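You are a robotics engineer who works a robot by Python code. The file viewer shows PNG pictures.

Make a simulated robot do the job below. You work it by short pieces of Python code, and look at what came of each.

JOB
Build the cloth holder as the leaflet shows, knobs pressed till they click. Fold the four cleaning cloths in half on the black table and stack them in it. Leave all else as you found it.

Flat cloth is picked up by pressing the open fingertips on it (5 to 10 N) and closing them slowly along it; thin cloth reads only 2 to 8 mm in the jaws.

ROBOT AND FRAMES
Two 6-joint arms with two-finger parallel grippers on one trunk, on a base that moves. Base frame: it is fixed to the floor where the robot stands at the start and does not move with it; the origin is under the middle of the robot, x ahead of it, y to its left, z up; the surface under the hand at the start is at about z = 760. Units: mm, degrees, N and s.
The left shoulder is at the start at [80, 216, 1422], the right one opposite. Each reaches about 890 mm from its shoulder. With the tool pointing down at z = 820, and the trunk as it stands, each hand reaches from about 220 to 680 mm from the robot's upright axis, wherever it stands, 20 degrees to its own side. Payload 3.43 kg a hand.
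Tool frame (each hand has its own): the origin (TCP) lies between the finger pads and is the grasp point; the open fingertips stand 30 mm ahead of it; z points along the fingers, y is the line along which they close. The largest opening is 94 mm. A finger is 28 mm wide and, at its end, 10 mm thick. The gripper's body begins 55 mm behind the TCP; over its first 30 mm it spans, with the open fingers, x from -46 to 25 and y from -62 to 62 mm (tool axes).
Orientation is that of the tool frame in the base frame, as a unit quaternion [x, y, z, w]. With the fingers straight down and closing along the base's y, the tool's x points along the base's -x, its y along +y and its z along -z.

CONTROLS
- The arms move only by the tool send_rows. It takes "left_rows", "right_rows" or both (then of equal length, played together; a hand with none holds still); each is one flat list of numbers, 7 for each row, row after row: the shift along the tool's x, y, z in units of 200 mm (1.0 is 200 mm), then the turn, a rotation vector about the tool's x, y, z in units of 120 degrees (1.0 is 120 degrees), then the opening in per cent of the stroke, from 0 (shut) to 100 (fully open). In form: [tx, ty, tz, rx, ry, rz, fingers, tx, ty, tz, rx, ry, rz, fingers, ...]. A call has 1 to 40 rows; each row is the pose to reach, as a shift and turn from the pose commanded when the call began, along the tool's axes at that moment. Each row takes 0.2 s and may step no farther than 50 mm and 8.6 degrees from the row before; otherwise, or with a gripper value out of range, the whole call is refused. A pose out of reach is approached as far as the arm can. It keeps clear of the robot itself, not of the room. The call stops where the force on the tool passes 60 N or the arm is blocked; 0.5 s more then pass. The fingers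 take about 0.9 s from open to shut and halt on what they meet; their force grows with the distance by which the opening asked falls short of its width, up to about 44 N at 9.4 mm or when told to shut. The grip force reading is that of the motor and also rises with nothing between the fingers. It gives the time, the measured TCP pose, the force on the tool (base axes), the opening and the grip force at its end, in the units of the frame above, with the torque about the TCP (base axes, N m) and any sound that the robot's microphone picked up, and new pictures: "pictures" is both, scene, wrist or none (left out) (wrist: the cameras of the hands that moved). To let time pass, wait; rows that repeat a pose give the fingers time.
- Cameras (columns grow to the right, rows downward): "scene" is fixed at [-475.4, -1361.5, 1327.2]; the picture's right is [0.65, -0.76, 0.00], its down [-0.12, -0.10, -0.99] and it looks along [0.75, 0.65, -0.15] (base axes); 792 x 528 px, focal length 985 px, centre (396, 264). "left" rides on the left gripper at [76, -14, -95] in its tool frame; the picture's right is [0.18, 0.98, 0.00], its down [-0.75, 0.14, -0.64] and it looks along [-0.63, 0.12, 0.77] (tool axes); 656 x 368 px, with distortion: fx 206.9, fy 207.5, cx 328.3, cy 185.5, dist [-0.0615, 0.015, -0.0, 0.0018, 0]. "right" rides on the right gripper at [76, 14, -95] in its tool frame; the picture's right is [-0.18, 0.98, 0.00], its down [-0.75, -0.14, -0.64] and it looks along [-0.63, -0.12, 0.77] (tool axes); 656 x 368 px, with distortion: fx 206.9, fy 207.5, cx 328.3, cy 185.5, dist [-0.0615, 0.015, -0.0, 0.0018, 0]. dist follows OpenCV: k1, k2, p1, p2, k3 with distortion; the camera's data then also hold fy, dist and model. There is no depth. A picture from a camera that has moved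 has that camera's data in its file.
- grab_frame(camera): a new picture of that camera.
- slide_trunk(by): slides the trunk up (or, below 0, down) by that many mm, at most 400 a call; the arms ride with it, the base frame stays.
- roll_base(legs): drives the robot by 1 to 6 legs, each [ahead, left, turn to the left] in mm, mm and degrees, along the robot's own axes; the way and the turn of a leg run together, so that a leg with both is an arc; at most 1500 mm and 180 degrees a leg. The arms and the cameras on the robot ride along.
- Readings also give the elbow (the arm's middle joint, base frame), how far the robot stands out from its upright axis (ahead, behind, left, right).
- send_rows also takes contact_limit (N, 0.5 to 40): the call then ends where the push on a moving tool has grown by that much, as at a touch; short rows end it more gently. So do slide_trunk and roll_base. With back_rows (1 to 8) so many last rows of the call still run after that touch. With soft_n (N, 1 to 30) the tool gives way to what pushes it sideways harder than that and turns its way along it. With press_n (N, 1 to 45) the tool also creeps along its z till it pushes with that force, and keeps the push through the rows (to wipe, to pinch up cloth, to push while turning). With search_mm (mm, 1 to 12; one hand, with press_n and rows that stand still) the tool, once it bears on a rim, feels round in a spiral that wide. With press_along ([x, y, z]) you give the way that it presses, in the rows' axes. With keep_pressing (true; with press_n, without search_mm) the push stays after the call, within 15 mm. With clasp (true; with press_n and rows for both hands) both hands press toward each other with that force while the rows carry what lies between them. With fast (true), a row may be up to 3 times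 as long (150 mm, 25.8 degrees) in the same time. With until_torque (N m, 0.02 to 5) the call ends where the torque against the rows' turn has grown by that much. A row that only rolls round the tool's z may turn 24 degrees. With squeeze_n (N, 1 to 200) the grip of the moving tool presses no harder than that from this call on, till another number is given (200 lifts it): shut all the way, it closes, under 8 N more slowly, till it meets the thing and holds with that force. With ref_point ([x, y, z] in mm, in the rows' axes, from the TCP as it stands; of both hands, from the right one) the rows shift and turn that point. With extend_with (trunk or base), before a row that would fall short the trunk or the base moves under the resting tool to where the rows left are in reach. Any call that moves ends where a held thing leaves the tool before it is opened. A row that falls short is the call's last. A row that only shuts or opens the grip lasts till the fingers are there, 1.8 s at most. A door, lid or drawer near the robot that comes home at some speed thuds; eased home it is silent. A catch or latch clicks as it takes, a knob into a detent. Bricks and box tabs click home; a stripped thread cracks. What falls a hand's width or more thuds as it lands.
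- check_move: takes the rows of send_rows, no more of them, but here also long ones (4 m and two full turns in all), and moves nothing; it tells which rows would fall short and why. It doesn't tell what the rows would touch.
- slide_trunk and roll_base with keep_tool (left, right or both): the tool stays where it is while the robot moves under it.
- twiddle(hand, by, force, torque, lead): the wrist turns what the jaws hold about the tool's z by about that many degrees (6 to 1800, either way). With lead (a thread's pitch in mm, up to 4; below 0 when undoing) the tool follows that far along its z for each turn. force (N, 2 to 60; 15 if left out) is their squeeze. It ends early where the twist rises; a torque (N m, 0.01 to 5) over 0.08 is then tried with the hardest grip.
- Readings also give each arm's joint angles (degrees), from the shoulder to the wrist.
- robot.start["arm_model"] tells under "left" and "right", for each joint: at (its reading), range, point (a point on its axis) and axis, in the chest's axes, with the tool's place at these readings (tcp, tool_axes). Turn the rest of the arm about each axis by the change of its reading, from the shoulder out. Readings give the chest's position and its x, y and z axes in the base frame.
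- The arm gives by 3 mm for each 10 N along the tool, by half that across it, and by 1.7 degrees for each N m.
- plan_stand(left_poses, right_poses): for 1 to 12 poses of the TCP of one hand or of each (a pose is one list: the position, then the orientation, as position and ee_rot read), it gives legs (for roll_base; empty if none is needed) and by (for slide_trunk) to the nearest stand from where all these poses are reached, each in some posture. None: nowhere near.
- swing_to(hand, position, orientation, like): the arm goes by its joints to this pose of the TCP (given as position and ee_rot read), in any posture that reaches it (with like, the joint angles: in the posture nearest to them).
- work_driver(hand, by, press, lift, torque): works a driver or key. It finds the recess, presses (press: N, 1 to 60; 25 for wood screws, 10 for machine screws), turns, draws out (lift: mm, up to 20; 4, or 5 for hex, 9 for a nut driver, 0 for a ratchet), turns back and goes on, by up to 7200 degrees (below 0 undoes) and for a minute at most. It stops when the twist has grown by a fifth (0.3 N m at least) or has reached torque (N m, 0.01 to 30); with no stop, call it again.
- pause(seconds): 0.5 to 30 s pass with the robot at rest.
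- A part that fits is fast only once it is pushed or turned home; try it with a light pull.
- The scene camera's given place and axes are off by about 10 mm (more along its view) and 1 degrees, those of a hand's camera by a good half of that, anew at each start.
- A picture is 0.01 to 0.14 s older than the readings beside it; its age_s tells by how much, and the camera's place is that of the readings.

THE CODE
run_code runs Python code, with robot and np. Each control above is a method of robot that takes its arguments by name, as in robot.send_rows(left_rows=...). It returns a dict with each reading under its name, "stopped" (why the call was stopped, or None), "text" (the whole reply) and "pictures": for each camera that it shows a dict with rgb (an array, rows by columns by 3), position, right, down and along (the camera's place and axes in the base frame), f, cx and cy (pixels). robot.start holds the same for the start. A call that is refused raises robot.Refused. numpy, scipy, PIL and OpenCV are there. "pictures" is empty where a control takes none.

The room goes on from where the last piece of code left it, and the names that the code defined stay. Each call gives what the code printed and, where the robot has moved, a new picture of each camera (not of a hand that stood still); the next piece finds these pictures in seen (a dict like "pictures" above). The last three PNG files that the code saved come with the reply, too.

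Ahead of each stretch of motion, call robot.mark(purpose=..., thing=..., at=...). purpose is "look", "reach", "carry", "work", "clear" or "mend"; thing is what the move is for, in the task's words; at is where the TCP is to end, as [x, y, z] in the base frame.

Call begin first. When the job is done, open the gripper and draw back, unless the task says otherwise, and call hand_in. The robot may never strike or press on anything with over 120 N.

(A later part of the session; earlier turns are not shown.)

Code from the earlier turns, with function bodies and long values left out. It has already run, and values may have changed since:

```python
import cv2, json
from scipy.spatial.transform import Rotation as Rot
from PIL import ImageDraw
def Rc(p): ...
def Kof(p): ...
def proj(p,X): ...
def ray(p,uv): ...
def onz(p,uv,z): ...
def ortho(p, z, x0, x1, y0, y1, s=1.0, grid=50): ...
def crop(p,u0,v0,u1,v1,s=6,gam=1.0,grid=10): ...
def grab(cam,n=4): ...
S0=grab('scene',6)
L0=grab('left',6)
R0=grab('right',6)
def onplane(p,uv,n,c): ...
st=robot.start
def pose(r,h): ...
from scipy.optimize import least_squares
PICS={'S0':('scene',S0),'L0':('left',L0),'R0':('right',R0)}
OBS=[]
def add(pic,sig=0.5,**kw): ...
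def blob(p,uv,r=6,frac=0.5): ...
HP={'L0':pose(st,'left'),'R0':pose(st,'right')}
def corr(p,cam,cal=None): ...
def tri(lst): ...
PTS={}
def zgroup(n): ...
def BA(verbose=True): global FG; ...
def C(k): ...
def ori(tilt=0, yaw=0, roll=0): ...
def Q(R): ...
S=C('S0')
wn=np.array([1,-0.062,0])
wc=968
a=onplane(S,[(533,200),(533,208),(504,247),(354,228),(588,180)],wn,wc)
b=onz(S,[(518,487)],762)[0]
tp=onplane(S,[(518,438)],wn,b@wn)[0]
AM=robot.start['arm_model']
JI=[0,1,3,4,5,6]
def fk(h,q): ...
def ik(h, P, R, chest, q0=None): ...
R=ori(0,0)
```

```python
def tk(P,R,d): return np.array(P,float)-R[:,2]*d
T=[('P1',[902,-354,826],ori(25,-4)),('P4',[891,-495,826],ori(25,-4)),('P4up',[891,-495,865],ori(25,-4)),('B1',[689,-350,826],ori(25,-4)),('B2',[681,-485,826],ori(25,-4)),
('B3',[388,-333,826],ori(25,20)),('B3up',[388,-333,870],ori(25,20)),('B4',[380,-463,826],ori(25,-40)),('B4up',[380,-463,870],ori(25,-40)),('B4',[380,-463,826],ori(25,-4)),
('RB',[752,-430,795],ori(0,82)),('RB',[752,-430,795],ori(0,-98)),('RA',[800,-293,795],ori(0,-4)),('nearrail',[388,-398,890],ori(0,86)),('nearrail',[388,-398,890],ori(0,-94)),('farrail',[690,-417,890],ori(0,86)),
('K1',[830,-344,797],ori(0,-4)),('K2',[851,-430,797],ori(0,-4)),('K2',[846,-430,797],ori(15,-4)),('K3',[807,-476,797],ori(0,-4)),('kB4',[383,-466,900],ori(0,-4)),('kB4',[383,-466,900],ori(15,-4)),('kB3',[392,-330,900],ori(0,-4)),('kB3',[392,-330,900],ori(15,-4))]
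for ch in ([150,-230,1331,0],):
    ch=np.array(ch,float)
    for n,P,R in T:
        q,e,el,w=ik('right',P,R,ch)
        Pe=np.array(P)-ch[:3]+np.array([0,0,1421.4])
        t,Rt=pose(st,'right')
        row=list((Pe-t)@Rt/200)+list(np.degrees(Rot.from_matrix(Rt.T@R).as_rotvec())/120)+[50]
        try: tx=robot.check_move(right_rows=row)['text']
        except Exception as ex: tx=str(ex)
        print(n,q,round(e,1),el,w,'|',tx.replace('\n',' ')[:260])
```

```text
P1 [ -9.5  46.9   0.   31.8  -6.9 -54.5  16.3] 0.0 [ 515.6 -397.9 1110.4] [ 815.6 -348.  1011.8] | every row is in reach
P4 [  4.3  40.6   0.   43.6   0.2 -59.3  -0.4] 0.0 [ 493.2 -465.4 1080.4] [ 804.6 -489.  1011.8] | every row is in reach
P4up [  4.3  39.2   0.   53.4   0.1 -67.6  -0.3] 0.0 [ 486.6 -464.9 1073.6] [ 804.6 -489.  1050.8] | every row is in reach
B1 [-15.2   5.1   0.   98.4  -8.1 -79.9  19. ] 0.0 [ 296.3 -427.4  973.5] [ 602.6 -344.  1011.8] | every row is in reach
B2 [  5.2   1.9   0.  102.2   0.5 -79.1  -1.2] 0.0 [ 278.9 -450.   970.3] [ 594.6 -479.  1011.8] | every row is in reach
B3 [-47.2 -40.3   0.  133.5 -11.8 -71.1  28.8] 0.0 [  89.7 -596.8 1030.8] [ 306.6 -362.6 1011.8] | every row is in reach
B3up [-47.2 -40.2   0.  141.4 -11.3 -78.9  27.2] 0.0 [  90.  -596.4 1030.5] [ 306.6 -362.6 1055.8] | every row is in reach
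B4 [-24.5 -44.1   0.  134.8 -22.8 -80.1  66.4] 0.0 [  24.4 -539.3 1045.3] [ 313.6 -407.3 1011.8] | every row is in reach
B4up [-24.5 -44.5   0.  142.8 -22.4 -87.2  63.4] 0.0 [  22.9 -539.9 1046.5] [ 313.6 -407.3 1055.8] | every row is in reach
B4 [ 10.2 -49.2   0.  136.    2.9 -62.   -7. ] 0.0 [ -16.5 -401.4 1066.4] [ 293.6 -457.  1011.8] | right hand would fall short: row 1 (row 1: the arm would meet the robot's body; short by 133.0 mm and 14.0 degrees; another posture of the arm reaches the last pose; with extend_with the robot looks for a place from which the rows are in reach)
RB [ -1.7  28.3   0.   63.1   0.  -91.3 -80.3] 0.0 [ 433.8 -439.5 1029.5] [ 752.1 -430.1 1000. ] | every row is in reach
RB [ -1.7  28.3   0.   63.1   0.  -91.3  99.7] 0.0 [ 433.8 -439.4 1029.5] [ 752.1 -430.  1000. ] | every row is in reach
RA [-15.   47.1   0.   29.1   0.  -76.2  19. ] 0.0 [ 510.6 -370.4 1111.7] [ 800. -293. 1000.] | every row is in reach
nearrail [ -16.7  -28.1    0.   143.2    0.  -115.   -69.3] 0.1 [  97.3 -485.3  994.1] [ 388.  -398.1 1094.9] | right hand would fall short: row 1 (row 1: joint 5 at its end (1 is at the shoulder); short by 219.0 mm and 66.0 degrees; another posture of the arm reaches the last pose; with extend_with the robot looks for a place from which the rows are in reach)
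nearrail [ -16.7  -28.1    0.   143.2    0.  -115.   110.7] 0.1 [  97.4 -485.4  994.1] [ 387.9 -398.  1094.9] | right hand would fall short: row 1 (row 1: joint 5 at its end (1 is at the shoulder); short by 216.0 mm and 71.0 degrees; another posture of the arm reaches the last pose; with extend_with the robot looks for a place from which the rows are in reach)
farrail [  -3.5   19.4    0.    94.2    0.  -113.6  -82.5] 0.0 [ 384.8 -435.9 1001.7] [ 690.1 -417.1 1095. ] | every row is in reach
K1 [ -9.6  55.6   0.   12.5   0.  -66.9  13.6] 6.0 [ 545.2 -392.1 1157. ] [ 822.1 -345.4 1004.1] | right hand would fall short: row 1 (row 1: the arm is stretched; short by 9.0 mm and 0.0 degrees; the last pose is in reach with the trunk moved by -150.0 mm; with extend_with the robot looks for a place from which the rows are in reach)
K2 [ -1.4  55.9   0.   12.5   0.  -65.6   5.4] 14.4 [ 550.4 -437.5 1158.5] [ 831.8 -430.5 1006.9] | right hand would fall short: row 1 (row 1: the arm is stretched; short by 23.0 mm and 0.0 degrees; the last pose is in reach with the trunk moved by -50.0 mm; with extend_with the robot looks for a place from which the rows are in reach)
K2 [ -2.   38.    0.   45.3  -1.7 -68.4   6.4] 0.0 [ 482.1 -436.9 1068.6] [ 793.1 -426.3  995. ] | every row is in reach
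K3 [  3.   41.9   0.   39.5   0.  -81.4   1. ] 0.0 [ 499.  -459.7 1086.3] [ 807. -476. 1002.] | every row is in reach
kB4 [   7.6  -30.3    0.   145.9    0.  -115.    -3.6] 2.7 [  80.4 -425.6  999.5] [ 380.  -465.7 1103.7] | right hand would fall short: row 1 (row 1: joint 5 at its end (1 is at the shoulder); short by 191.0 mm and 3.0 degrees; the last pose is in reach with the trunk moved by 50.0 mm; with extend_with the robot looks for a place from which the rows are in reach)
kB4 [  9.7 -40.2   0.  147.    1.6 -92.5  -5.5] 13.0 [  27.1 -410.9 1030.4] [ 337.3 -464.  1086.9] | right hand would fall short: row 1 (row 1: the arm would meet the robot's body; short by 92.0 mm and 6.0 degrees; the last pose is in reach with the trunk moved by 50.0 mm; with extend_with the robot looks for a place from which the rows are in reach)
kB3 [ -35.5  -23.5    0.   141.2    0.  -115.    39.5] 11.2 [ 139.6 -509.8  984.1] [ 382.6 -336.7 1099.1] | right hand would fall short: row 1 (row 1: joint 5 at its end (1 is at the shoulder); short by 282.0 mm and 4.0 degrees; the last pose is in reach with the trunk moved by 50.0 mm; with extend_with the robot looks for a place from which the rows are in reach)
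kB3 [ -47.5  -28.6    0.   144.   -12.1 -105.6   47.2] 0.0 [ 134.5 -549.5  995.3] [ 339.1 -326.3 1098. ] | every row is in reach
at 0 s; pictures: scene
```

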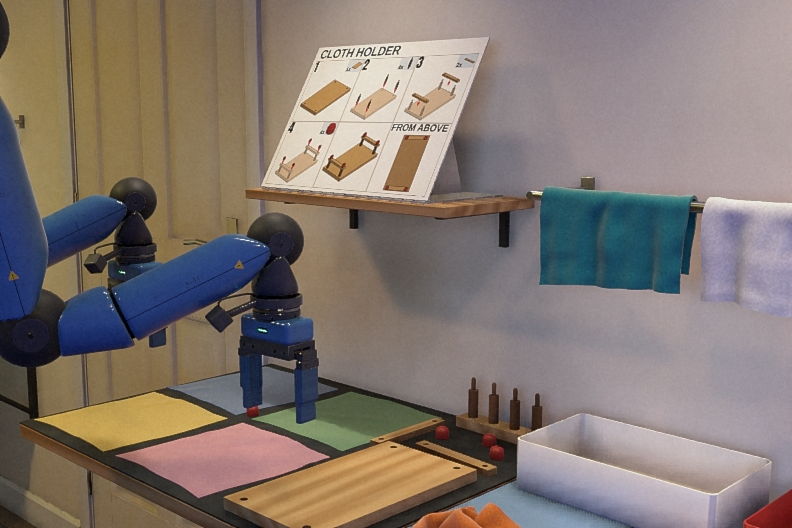

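```python
from scipy.spatial.transform import Slerp
from scipy.ndimage import gaussian_filter1d
LAST=dict(st); GRIP={'left':94.,'right':94.}
CMD={h:pose(st,h) for h in('left','right')}
def sync(r,hands=('left','right')):
    for h in hands: CMD[h]=pose(r,h)
def brief(r,hands=('left','right')):
    for h in hands:
        print(h,np.array(r[h+'_position']),'F',np.array(r[h+'_ft_force']),'w',r[h+'_width'],'g',r[h+'_grasp_force'],'J',np.array(r[h+'_joint angles']).round(0))
    keep=[l for l in r['text'].split('\n') if not l.startswith(('left_','right_','chest axes','stands out','trunk travel'))]
    print(' | '.join(keep))
def plan(paths,v=42,w=7.5,blend=12,ease=2.5,nmin=2):
    # paths: {hand:[(P,R,grip),...]} same number of waypoints for each hand -> {hand:[(P,R,grip) per row]}
    hs=list(paths); W={}
    for h in hs:
        l=[(CMD[h][0],CMD[h][1],GRIP[h])]
        for P,R,g in paths[h]: l.append((l[-1][0] if P is None else np.array(P,float),l[-1][1] if R is None else R,l[-1][2] if g is None else g))
        W[h]=l
    n=len(W[hs[0]]); c=[0]
    for i in range(n-1):
        c.append(c[-1]+max(max(np.linalg.norm(W[h][i+1][0]-W[h][i][0])/v,np.degrees(Rot.from_matrix(W[h][i][1].T@W[h][i+1][1]).magnitude())/w,1e-3) for h in hs))
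    c=np.array(c); M=600; s=np.linspace(0,c[-1],M); sg=max(blend/v/c[-1]*M,0.01); sg=min(sg,M/8)
    def sm(a):
        k=int(4*sg)+2; b=np.r_[2*a[0]-a[k:0:-1],a,2*a[-1]-a[-2:-k-2:-1]]; return gaussian_filter1d(b,sg,axis=0)[k:-k]
    N=max(nmin,int(np.ceil(c[-1]+ease)))
    tt=(np.arange(N)+.5); sp=np.minimum(1,np.minimum(tt,N-tt)/max(ease,1e-3)); u=np.cumsum(sp)/sp.sum()*c[-1]
    out={}
    for h in hs:
        P=sm(np.array([np.interp(s,c,[x[0][k] for x in W[h]]) for k in range(3)]).T)
        q=Slerp(c,Rot.from_matrix([x[1] for x in W[h]]))(np.clip(s,0,c[-1])).as_quat()
        for i in range(1,M):
            if q[i]@q[i-1]<0: q[i]*=-1
        q=sm(q); out[h]=[]
        for uu in u:
            out[h].append((np.array([np.interp(uu,s,P[:,k]) for k in range(3)]),Rot.from_quat([np.interp(uu,s,q[:,k]) for k in range(4)]).as_matrix(),float(np.interp(uu,c,[x[2] for x in W[h]]))))
    return out
def torows(h,l):
    t,R=CMD[h]; o=[]
    for P,Rr,g in l:
        o+=[float(x) for x in (np.array(P)-t)@R/200]+[float(x) for x in np.degrees(Rot.from_matrix(R.T@Rr).as_rotvec())/120]+[float(np.clip(g/94*100,0,100))]
    return o
def chk(pl):
    r=robot.check_move(**{h+'_rows':torows(h,l[:40]) for h,l in pl.items()}); return r['text']
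def run(pl,quiet=False,**kw):
    global LAST
    n=len(next(iter(pl.values())))
    for i in range(0,n,40):
        r=robot.send_rows(**{h+'_rows':torows(h,l[i:i+40]) for h,l in pl.items()},**kw); LAST=r
        for h,l in pl.items():
            e=l[i:i+40][-1]; GRIP[h]=e[2]
            if r['stopped'] or 'press_n' in kw or 'soft_n' in kw or np.linalg.norm(pose(r,h)[0]-e[0])>4: CMD[h]=pose(r,h)
            else: CMD[h]=(np.array(e[0],float),e[1])
        if r['stopped']: break
    if not quiet or r['stopped']: brief(r,list(pl))
    return r
def go(right=None,left=None,v=42,w=7.5,blend=12,ease=2.5,check=True,quiet=False,**kw):
    pl=plan({h:p for h,p in(('left',left),('right',right)) if p is not None},v,w,blend,ease)
    if check:
        t=chk(pl)
        if 'every row is in reach' not in t: raise RuntimeError(t)
    return run(pl,quiet,**kw)
def grip(h,g,n=1,**kw):
    hs=[h] if isinstance(h,str) else h
    return run({k:[(CMD[k][0],CMD[k][1],g)]*n for k in hs},**kw)
def snap(name,cam,n=4):
    PICS[name]=(cam,grab(cam,n)); 
    if cam!='scene': HP[name]=pose(LAST,cam)
    return C(name)
def roll(legs,**kw):
    global LAST
    r=robot.roll_base(legs=legs,**kw); LAST=r; sync(r); brief(r); return r
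def trunk(by,**kw):
    global LAST
    r=robot.slide_trunk(by=by,**kw); LAST=r; sync(r); brief(r); return r
robot.mark(purpose='reach',thing='posts of the cloth holder',at=[572,-733,952])
r=roll([[175,-330,0]])
print(r['text'])
```

```text
left [ 633.7 -328.9  976.4] F [-1.7  0.8  0. ] w 94.1 g 0.1 J [ -29.   15.    0.  100.    0. -115.   29.]
right [ 568.9 -737.7  952.8] F [ 0.5 -0.5  0. ] w 94.1 g 0.1 J [  30.    4.    0.  110.   -0. -114.  -31.]
time_s: 2.6 | robot x, y, heading: [173.1, -337.2, 0.0] | chest position: [172.7, -332.6, 1421.4]
time_s: 2.6
left_position: [633.7, -328.9, 976.4]
left_ee_rot: [0.002, 1.0, -0.001, 0.0]
left_ft_force: [-1.7, 0.8, 0.0]
left_moment: [-0.13, -0.29, -0.03]
left_width: 94.1
left_grasp_force: 0.1
left_joint angles: [-28.8, 15.2, 0.0, 99.6, 0.0, -114.9, 28.8]
left_elbow: [369.0, -183.0, 1082.0]
right_position: [568.9, -737.7, 952.8]
right_ee_rot: [0.001, 1.0, -0.002, 0.001]
right_ft_force: [0.5, -0.5, 0.0]
right_moment: [0.15, -0.07, -0.09]
right_width: 94.1
right_grasp_force: 0.1
right_joint angles: [30.5, 4.1, 0.0, 109.8, -0.1, -113.7, -30.6]
right_elbow: [306.1, -583.0, 1063.0]
trunk travel left (down, up): [-753.0, 87.0]
robot x, y, heading: [173.1, -337.2, 0.0]
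stands out: [510.0, 390.0, 370.0, 460.0]
chest position: [172.7, -332.6, 1421.4]
chest axes: [[1.0, -0.0038, 0.0006], [0.0038, 1.0, -0.002], [-0.0005, 0.002, 1.0]]
at 3 s; pictures: scene, right, left
```

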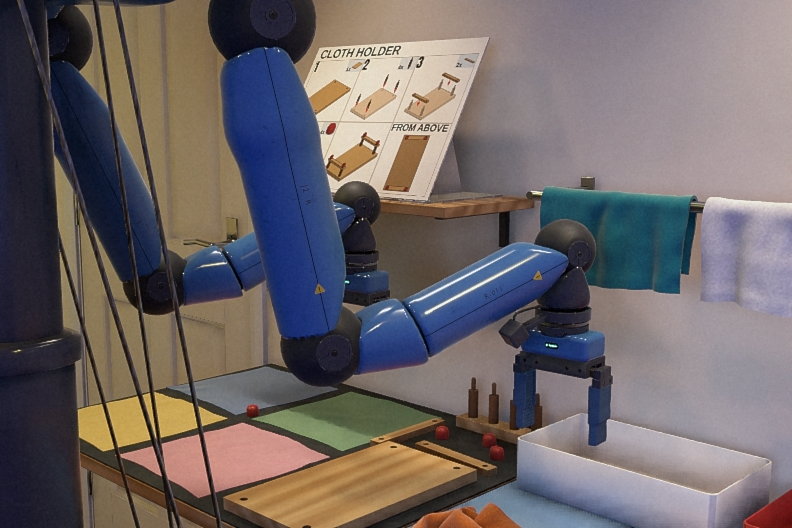

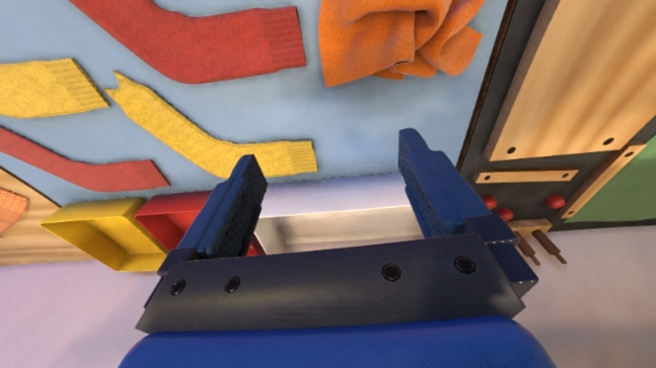

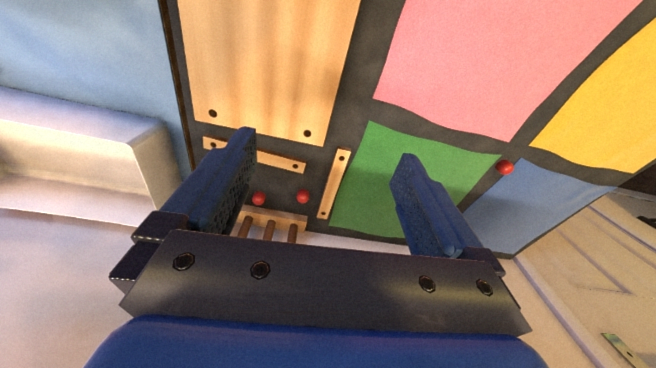

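```python
L1=snap('L1','left'); R1=snap('R1','right'); S1=snap('S1','scene')
def overlay(k,box,s=5,gam=0.8,extra={}):
    p=C(k); im=crop(p,*box,s,gam); d=ImageDraw.Draw(im)
    for n,X in {**PTS,**extra}.items():
        u,v=proj(p,X); x=(u-box[0]+.5)*s; y=(v-box[1]+.5)*s
        if 0<x<im.size[0] and 0<y<im.size[1]:
            d.line([(x-4,y),(x+4,y)],fill=(0,255,0)); d.line([(x,y-4),(x,y+4)],fill=(0,255,0)); d.text((x+5,y+3),n,fill=(0,255,0))
    return im
overlay('L1',(180,85,400,255),7).save('a.png'); overlay('R1',(460,120,656,275),7).save('b.png'); overlay('L1',(470,110,656,270),6).save('c.png')
```

```text
at 3 s; pictures: a.png, b.png, c.png
```

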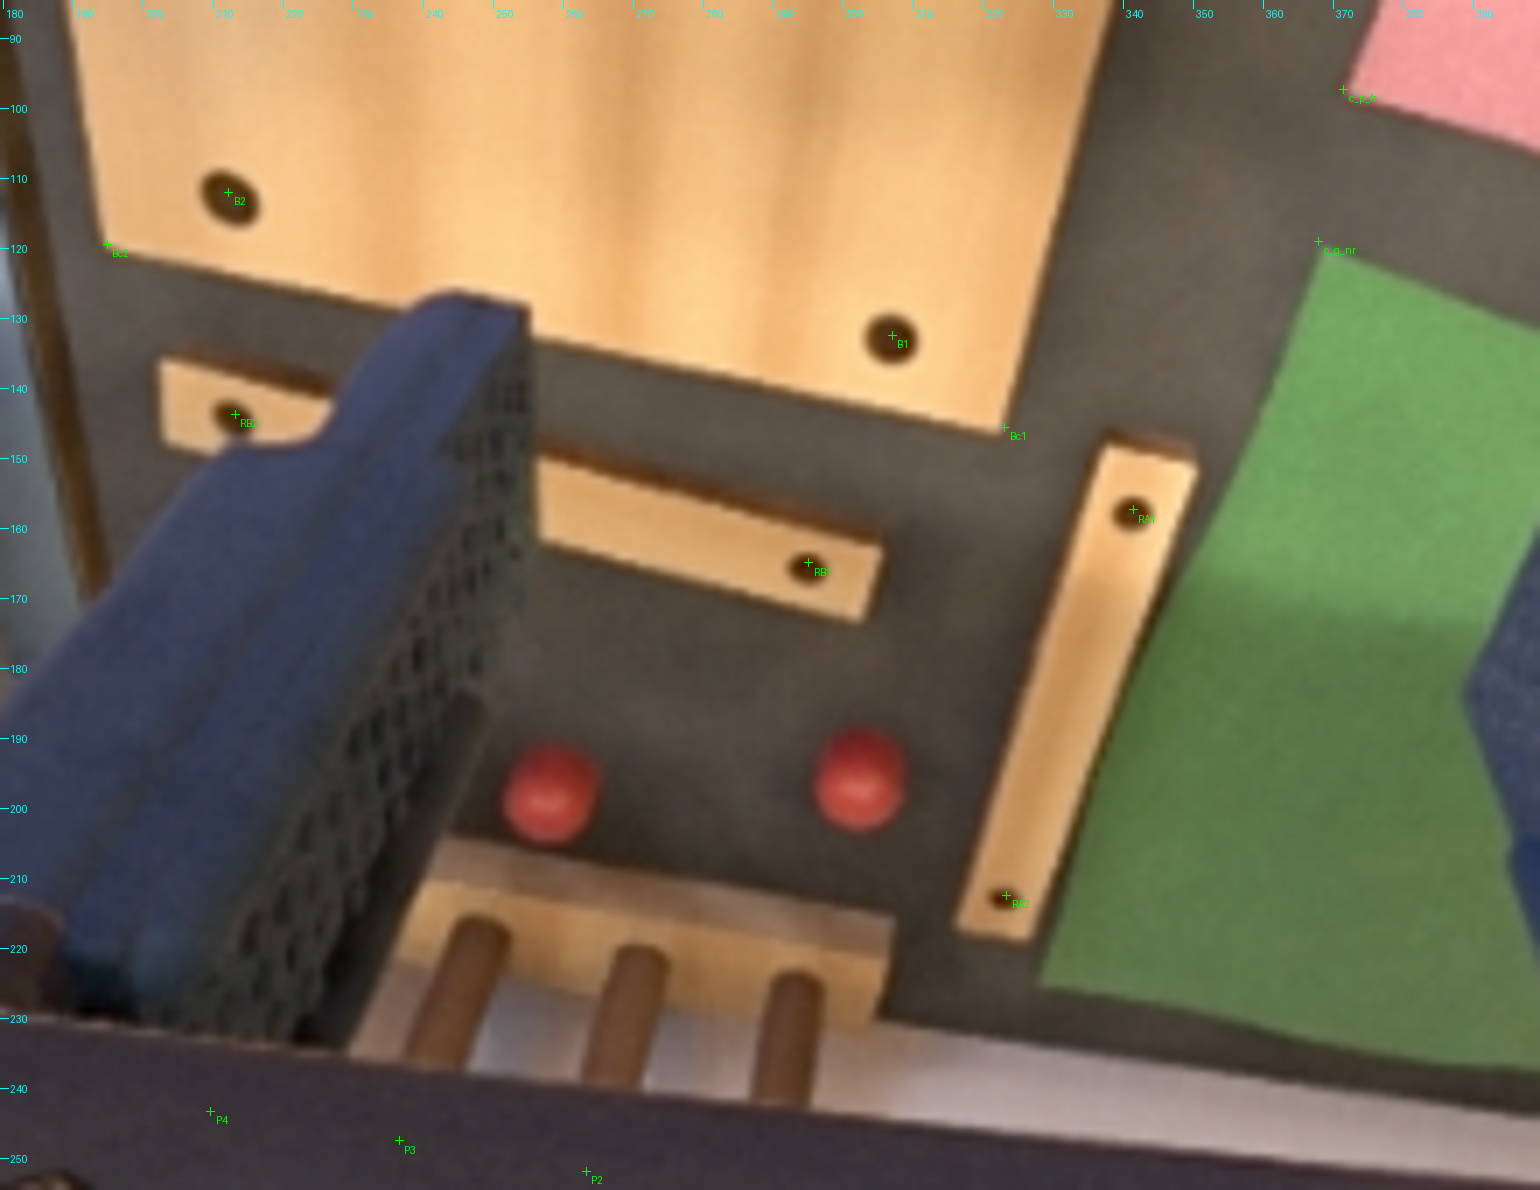

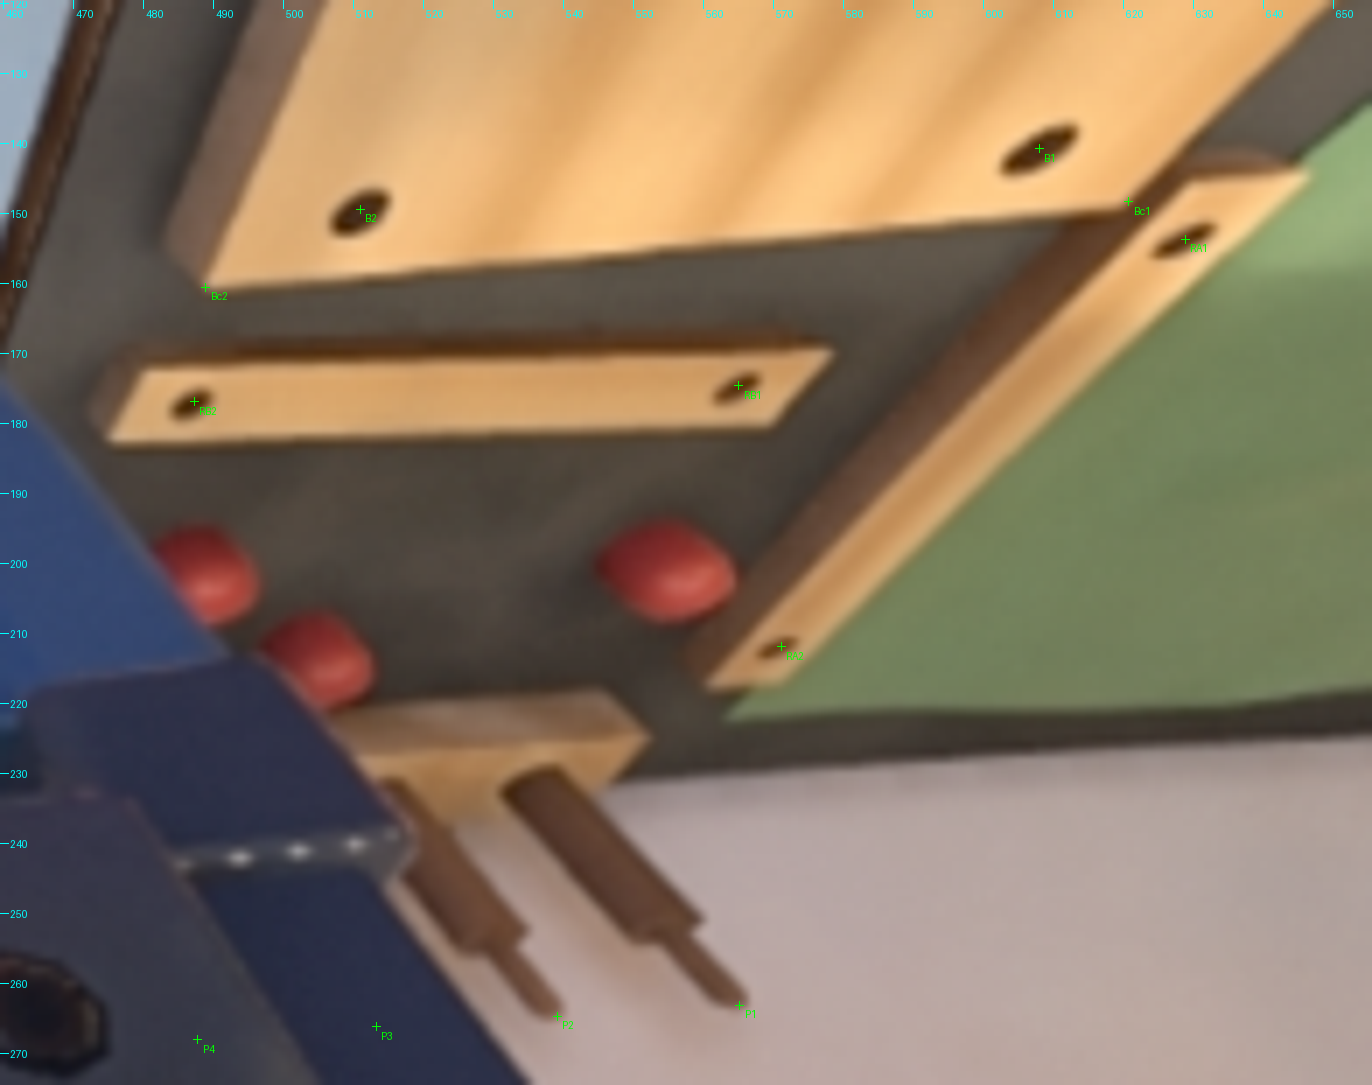

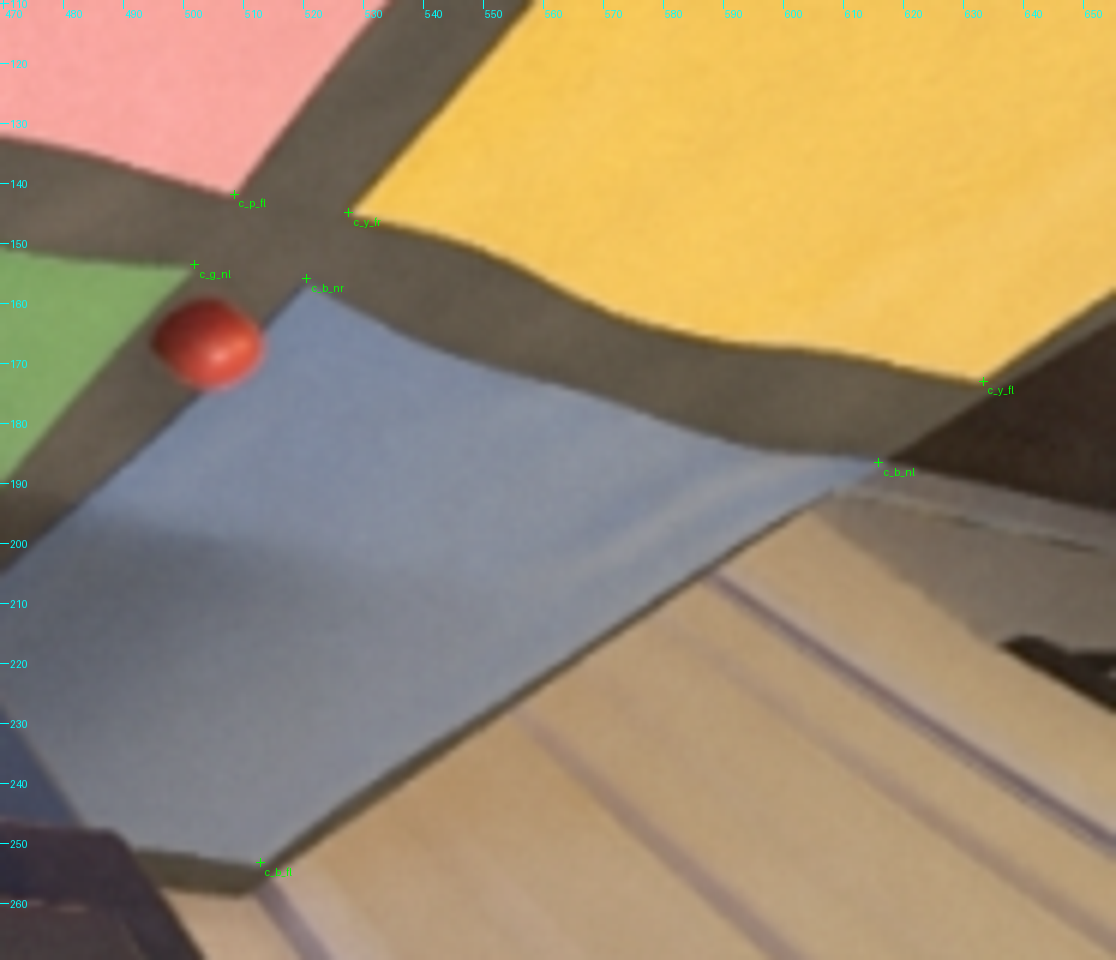

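```python
def addblobs(k,names,r=None,sig=0.25):
    p=C(k)
    for n in names:
        X=PTS[n]; uv=proj(p,X); rad=6.0 if n[0]=='B' else 5
        ring=proj(p,X+np.array([[np.cos(a),np.sin(a),0] for a in np.linspace(0,6.28,24)])*rad)
        rr=np.ceil(np.abs(ring-uv).max(0)+2).astype(int) if r is None else r
        b=blob(p,uv,tuple(rr)); b=blob(p,b,tuple(rr))
        # perspective bias of the centroid
        b=b-((ring.max(0)+ring.min(0))/2-uv)
        print(k,n,b.round(1),(b-uv).round(1)); OBS.append((k,n,b,sig))
addblobs('L1',['B1','B2','RB1','RA1','RA2']); addblobs('R1',['B1','B2','RB1','RB2'])
add('R1',0.6,P1=(565.3,263.4),P2=(538.7,264.8),Bc2=(488.6,161),RA1=(628.6,154),RA2=(570.5,212.1),c_g_fr=(562.5,222.3))
add('L1',0.6,Bc1=(322.6,146.6),Bc2=(194.4,120),c_p_fr=(372,97.8),c_g_nr=(368.4,119.5),c_g_fr=(327.8,225.2),c_p_fl=(508.7,142),c_y_fr=(527.2,145),c_g_nl=(502.3,153.9),c_b_nr=(520.5,156.6),c_y_fl=(633,173.3),c_b_fl=(513,253.9))
BA()
KN={}
KN['K1']=tri([(C('S0'),(441.7,432.5)),(C('L1'),(302.4,195.8)),(C('R1'),(554.7,201))])
KN['K2']=tri([(C('S0'),(488.8,439.8)),(C('L1'),(258.3,197.8)),(C('R1'),(504.8,213.7)),(C('L0'),(121.2,230.8))])
KN['K3']=tri([(C('S0'),(496.3,452.6)),(C('L0'),(91.4,217))])
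KN['K4']=tri([(C('L1'),(504.1,166.7)),(C('L0'),(305.6,211.3)),(C('R0'),(549.8,214.5))])
print(KN)
robot.mark(purpose='reach',thing='first post',at=[730,-354,955])
r=go(right=[([730,-354,955],ori(25,-2),42)],left=[([600,-10,965],ori(12,10),50)])
r=trunk(-90)
```

```text
L1 B1 [306.9 133.1] [-0.1  0.7]
L1 B2 [212.3 113. ] [0.2 1. ]
L1 RB1 [296.2 162.6] [ 1.2 -2.3]
L1 RA1 [338.9 156.7] [-2.5 -0.6]
L1 RA2 [320.3 211.6] [-3.  -0.7]
R1 B1 [607.9 141.1] [-0.   0.4]
R1 B2 [510.8 150. ] [-0.1  0.6]
R1 RB1 [564.9 172. ] [-0.2 -2.6]
R1 RB2 [486.8 174.2] [-0.4 -2.7]
cost 74.73927031463862 {'scene': [-2.34, -7.94, 1.12, -0.4, 0.21, 0.1], 'left': [-0.09, -0.39, 2.37, 0.85, -0.03, 0.43], 'right': [1.59, -3.62, 0.42, 0.07, -0.06, -0.34]} [13.9 49.2 29.9] {'cloth': np.float64(762.6), 'board': np.float64(783.3), 'rail': np.float64(772.9), 'post': np.float64(855.5)}
[('S0', 'RB1', [-1.5, 0.7]), ('R1', 'RB2', [0.1, 1.9]), ('R1', 'RA1', [-1.4, -0.9]), ('R1', 'RA2', [-1.2, -0.9])]
{'B1': [695.0, -350.0, 783.2], 'B2': [686.5, -485.9, 783.3], 'B3': [391.8, -330.5, 783.3], 'B4': [383.4, -466.7, 783.3], 'Bc1': [712.5, -323.3, 783.3], 'Bc2': [701.5, -513.6, 783.4], 'Bc3': [377.5, -302.3, 783.3], 'Bc4': [366.0, -492.9, 783.3], 'P1': [909.4, -353.7, 855.5], 'P2': [905.4, -400.9, 855.5], 'P3': [900.1, -449.1, 855.4], 'P4': [896.7, -496.1, 855.5], 'RA1': [732.1, -292.1, 773.0], 'RA2': [866.1, -302.0, 773.0], 'RB1': [758.8, -363.5, 772.6], 'RB2': [742.5, -498.0, 772.8], 'c_b_fl': [954.1, 247.1, 762.6], 'c_b_fr': [926.7, -4.7, 762.6], 'c_b_nl': [704.6, 277.2, 762.6], 'c_b_nr': [678.9, 26.5, 762.4], 'c_g_fl': [929.6, -35.5, 762.6], 'c_g_fr': [918.4, -279.2, 762.4], 'c_g_nl': [680.7, -11.2, 762.6], 'c_g_nr': [666.1, -261.4, 762.6], 'c_p_fl': [658.3, -16.1, 762.8], 'c_p_fr': [634.2, -265.6, 762.8], 'c_p_nl':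 [406.4, 11.1, 762.6], 'c_p_nr': [383.3, -238.6, 762.6], 'c_y_fl': [671.9, 272.5, 762.5], 'c_y_fr': [657.1, 21.6, 762.6], 'c_y_nl': [418.9, 290.3, 762.6], 'c_y_nr': [404.0, 40.4, 762.6]}
{'K1': array([ 832.2, -343.8,  769.8]), 'K2': array([ 852.1, -429.7,  770.4]), 'K3': array([ 809.1, -475.8,  770.7]), 'K4': array([700.4,   3.2, 770.2])}
left [600.7 -11.7 965.5] F [-1.3  1.5 -0.5] w 50.0 g 0.0 J [  18.   -3.    0.  119.    2. -105.   -8.]
right [ 730.6 -355.4  955.1] F [-0.1  1.1  0.6] w 43.0 g 0.2 J [-27.  14.   0.  94. -12. -86.  28.]
time_s: 5.7 | left joints allow a turn about the tool's z of: [160.0, -180.0] | right joints allow a turn about the tool's z of: [140.0, -200.0] | robot x, y, heading: [173.1, -337.2, 0.0] | chest position: [173.7, -335.3, 1421.4]
left [600.5 -11.4 876.1] F [0.9 0.5 0. ] w 50.0 g 0.0 J [  18.   -3.    0.  119.    2. -105.   -8.]
right [ 730.7 -355.6  865.3] F [-0.6 -0.4 -0.6] w 43.0 g 0.1 J [-27.  14.   0.  94. -12. -86.  27.]
time_s: 7.3 | robot x, y, heading: [173.2, -337.2, 0.0] | chest position: [173.5, -335.1, 1331.3]
at 7 s; pictures: scene, right, left
```

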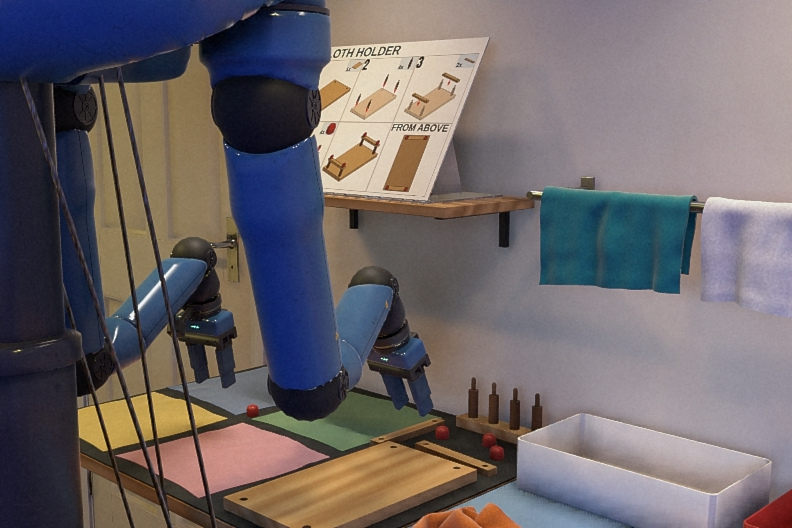

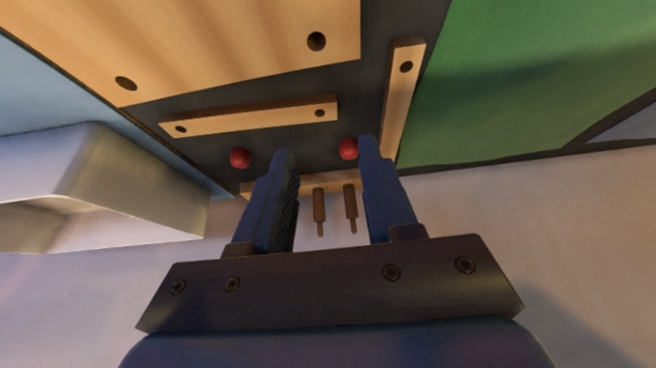

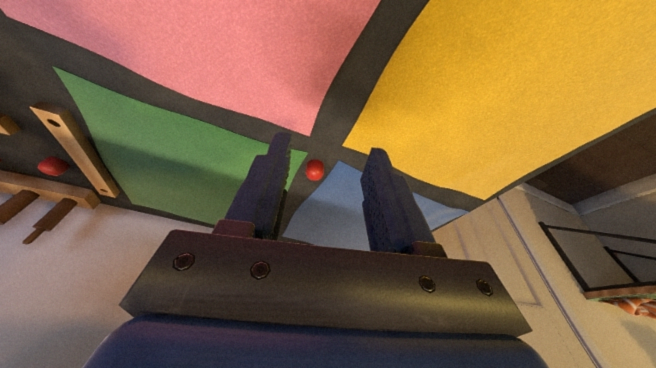

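```python
def hole(p,X,rad=5.5,half=10,s=8):
    # centre of a dark hole, found in a top-down patch at its height
    im=np.array(ortho(p,X[2],X[0]-half,X[0]+half,X[1]-half,X[1]+half,s,0)).astype(float)[...,:2].mean(2)
    n=im.shape[0]; yy,xx=np.mgrid[:n,:n]; rr=np.hypot(yy-n/2+.5,xx-n/2+.5)/s
    bg=np.percentile(im[(rr>rad+2)&(rr<half)],60); lo=np.percentile(im[rr<rad],15)
    m=(im<(bg+lo)/2).astype(np.uint8); k,lab=cv2.connectedComponents(m)
    i=np.bincount(lab[(rr<rad)&(m>0)]).argmax(); mm=lab==i
    cy,cx=yy[mm].mean(),xx[mm].mean()
    return np.array([X[0]+half-(cy+.5)/s,X[1]+half-(cx+.5)/s,X[2]]),2*np.sqrt(mm.sum()/np.pi)/s
def addholes(k,names,sig=0.25):
    p=C(k)
    for n in names:
        X,d=hole(p,PTS[n]); X,d=hole(p,X); uv=proj(p,X); print(k,n,(X-PTS[n]).round(1),'dia',round(d,1))
        OBS[:]=[o for o in OBS if not(o[0]==k and o[1]==n)]; OBS.append((k,n,uv,sig))
R2=snap('R2','right'); L2=snap('L2','left')
addholes('L1',['B1','B2','RB1','RA1','RA2']); addholes('R1',['B1','B2','RB1','RB2']); addholes('R2',['B1','B2','RB1','RB2','RA1']); addholes('R0',['B1','B2','B3','B4'])
BA()
overlay('R2',(220,120,420,250),8,0.6,KN).save('a.png')
```

```text
L1 B1 [0.2 0.2 0. ] dia 11.1
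L1 B2 [0.3 0.1 0. ] dia 11.5
L1 RB1 [ 4.9 -0.1  0. ] dia 9.1
L1 RA1 [2.2 3.4 0. ] dia 9.2
L1 RA2 [3.7 4.3 0. ] dia 9.0
R1 B1 [0.  0.1 0. ] dia 10.9
R1 B2 [0.3 0.4 0. ] dia 11.2
R1 RB1 [4.6 0.9 0. ] dia 9.1
R1 RB2 [2.5 0.7 0. ] dia 9.0
R2 B1 [-1.   1.6  0. ] dia 11.5
R2 B2 [-0.7  2.6  0. ] dia 11.6
R2 RB1 [3.6 1.4 0. ] dia 9.4
R2 RB2 [1.  1.6 0. ] dia 9.4
R2 RA1 [1.  4.4 0. ] dia 9.7
R0 B1 [0.  0.3 0. ] dia 10.4
R0 B2 [ 0.2 -0.1  0. ] dia 10.2
R0 B3 [ 0.1 -0.   0. ] dia 11.5
R0 B4 [0.1 0.  0. ] dia 11.3
cost 9.50820004125826 {'scene': [0.0, -3.81, 2.02, -0.28, 0.13, 0.04], 'left': [-0.3, -0.87, 4.32, 0.73, 0.06, 0.4], 'right': [1.23, -3.7, 2.47, 0.08, 0.06, -0.33]} [13.7 48.4 29.6] {'cloth': np.float64(761.4), 'board': np.float64(781.8), 'rail': np.float64(771.9), 'post': np.float64(854.7)}
[]
{'B1': [696.2, -349.2, 781.8], 'B2': [688.1, -485.1, 781.8], 'B3': [393.2, -330.4, 781.8], 'B4': [384.9, -466.5, 781.8], 'Bc1': [714.1, -322.5, 781.8], 'Bc2': [702.9, -512.9, 781.8], 'Bc3': [378.7, -302.2, 781.8], 'Bc4': [367.5, -492.6, 781.8], 'P1': [910.4, -353.1, 854.7], 'P2': [906.4, -400.5, 854.7], 'P3': [902.1, -447.9, 854.7], 'P4': [898.8, -494.9, 854.7], 'RA1': [735.3, -288.2, 771.9], 'RA2': [870.6, -297.0, 771.9], 'RB1': [764.1, -362.8, 771.9], 'RB2': [745.7, -497.3, 771.8], 'c_b_fl': [956.2, 249.7, 761.4], 'c_b_fr': [930.2, -1.3, 761.4], 'c_b_nl': [706.6, 279.9, 761.4], 'c_b_nr': [680.2, 27.4, 761.3], 'c_g_fl': [933.0, -32.3, 761.4], 'c_g_fr': [919.4, -278.4, 761.3], 'c_g_nl': [682.0, -10.3, 761.4], 'c_g_nr': [667.6, -260.6, 761.4], 'c_p_fl': [659.6, -15.3, 761.6], 'c_p_fr': [635.7, -265.0, 761.6], 'c_p_nl': [407.6, 11.5, 761.4], 'c_p_nr': [384.4, -238.5, 761.4], 'c_y_fl': [673.1, 274.1, 761.4], 'c_y_fr': [658.3, 22.5, 761.4], 'c_y_nl': [419.6, 290.5, 761.4], 'c_y_nr': [405.2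, 40.7, 761.4]}
at 7 s; pictures: a.png
```

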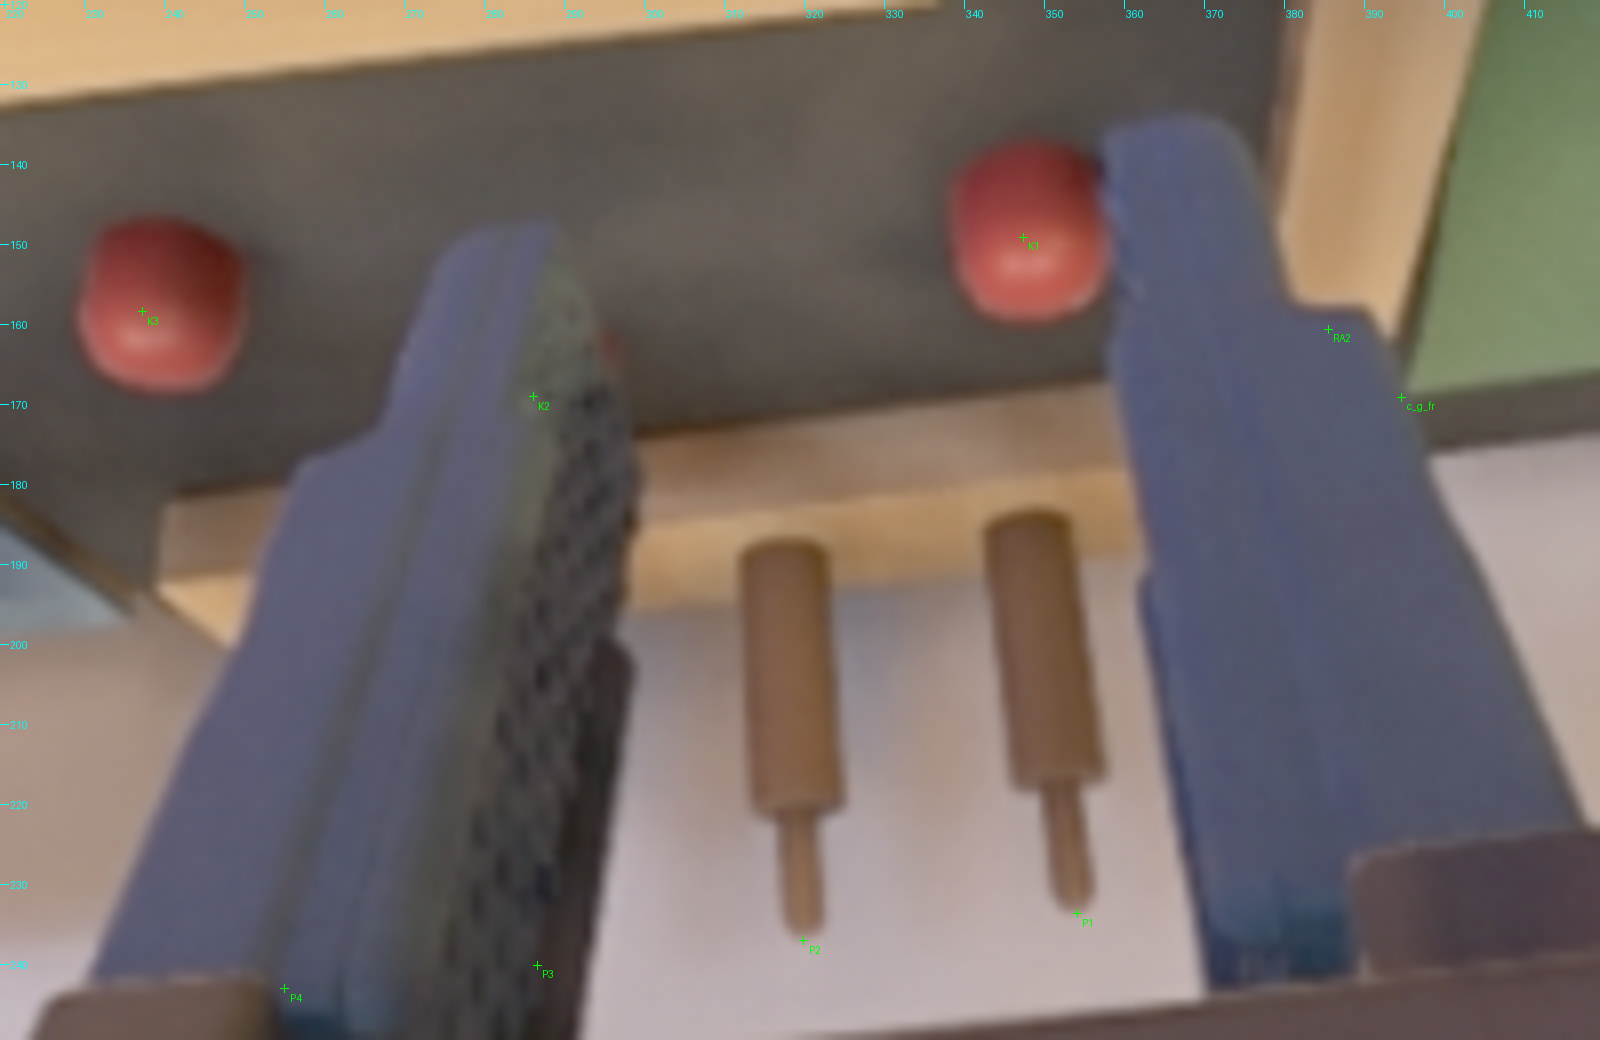

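```python
RP=ori(25,-3.5)
def postTCP(xy,R,z=824,ahead=6):
    f=R[:,2].copy(); f[2]=0; f/=np.linalg.norm(f); return np.r_[xy[:2],z]-f*ahead, f
P,f=postTCP(PTS['P1'],RP)
robot.mark(purpose='reach',thing='first post',at=P.tolist())
r=go(right=[(P-f*55+[0,0,8],RP,34),(P,RP,34)],v=35)
R3=snap('R3','right')
ex={'ax%d'%z:np.r_[PTS['P1'][:2],z] for z in (781,800,831)}
overlay('R3',(230,60,430,270),5,0.6,ex).save('a.png')
```

```text
right [ 904.3 -352.8  823.7] F [-0.9 -0.8  0.1] w 33.2 g 0.2 J [-20.  51.   0.  24. -12. -52.  29.]
time_s: 9.6 | right joints allow a turn about the tool's z of: [140.0, -200.0] | robot x, y, heading: [173.1, -337.2, 0.0] | chest position: [173.7, -335.2, 1331.3]
at 10 s; pictures: scene, right, a.png
```

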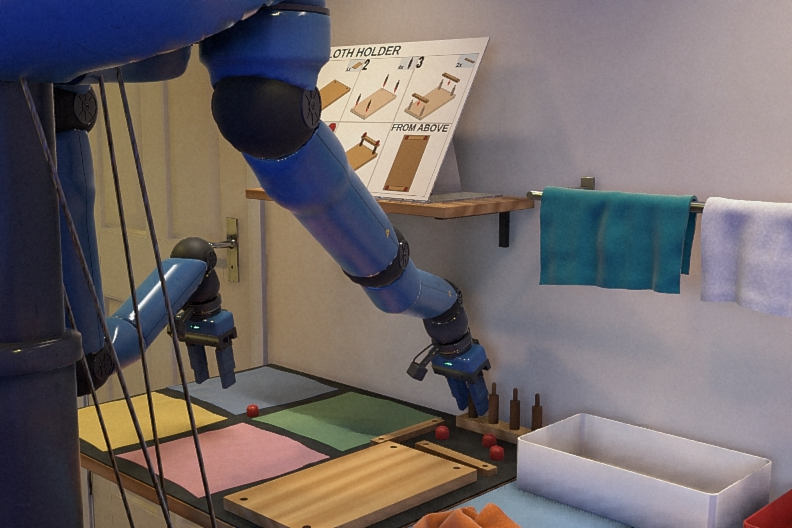

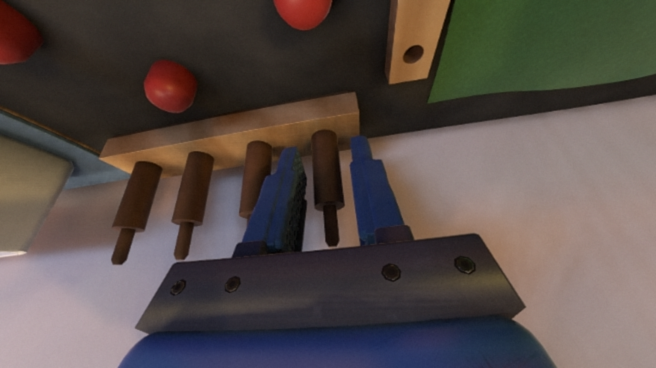

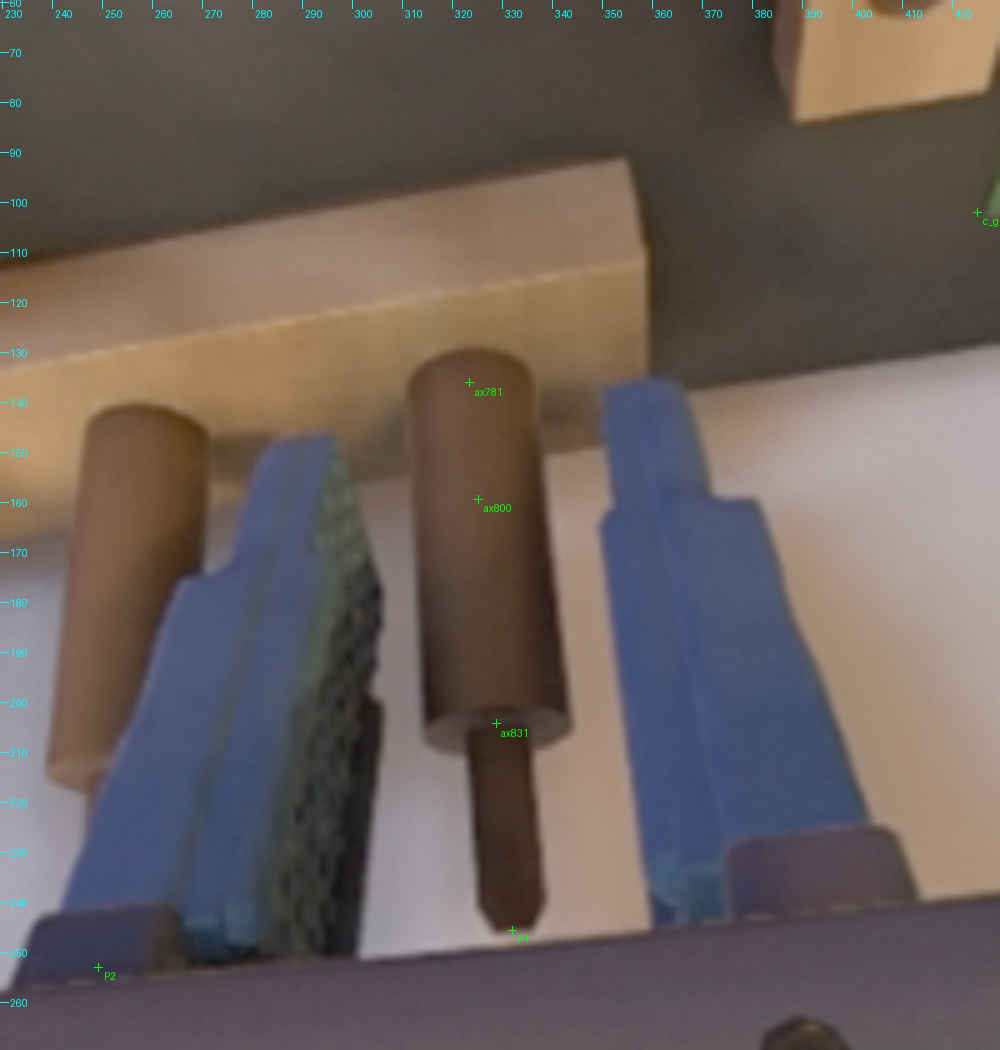

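```python
overlay('R3',(90,140,230,280),7,0.6,KN).save('a.png')
r=grip('right',0)
robot.mark(purpose='carry',thing='first post',at=(P+[0,0,32]).tolist())
r=go(right=[(P+[0,0,32],RP,0)],v=10,ease=1.5)
R4=snap('R4','right')
crop(R4,230,60,430,270,5,0.6).save('b.png')
```

```text
right [ 904.5 -352.7  823.3] F [-1.1 -0.4  0.1] w 19.9 g 44.0 J [-20.  51.   0.  23. -12. -51.  29.]
time_s: 10.4 | right joints allow a turn about the tool's z of: [140.0, -200.0] | robot x, y, heading: [173.1, -337.2, 0.0] | chest position: [173.8, -335.1, 1331.3]
right [ 904.1 -353.3  855.4] F [ 1.1 -0.6 -0.8] w 19.9 g 43.1 J [-20.  46.   0.  39. -11. -62.  26.]
time_s: 11.8 | right joints allow a turn about the tool's z of: [140.0, -200.0] | robot x, y, heading: [173.1, -337.2, 0.0] | chest position: [173.8, -335.1, 1331.3]
at 12 s; pictures: scene, right, a.png, b.png
```

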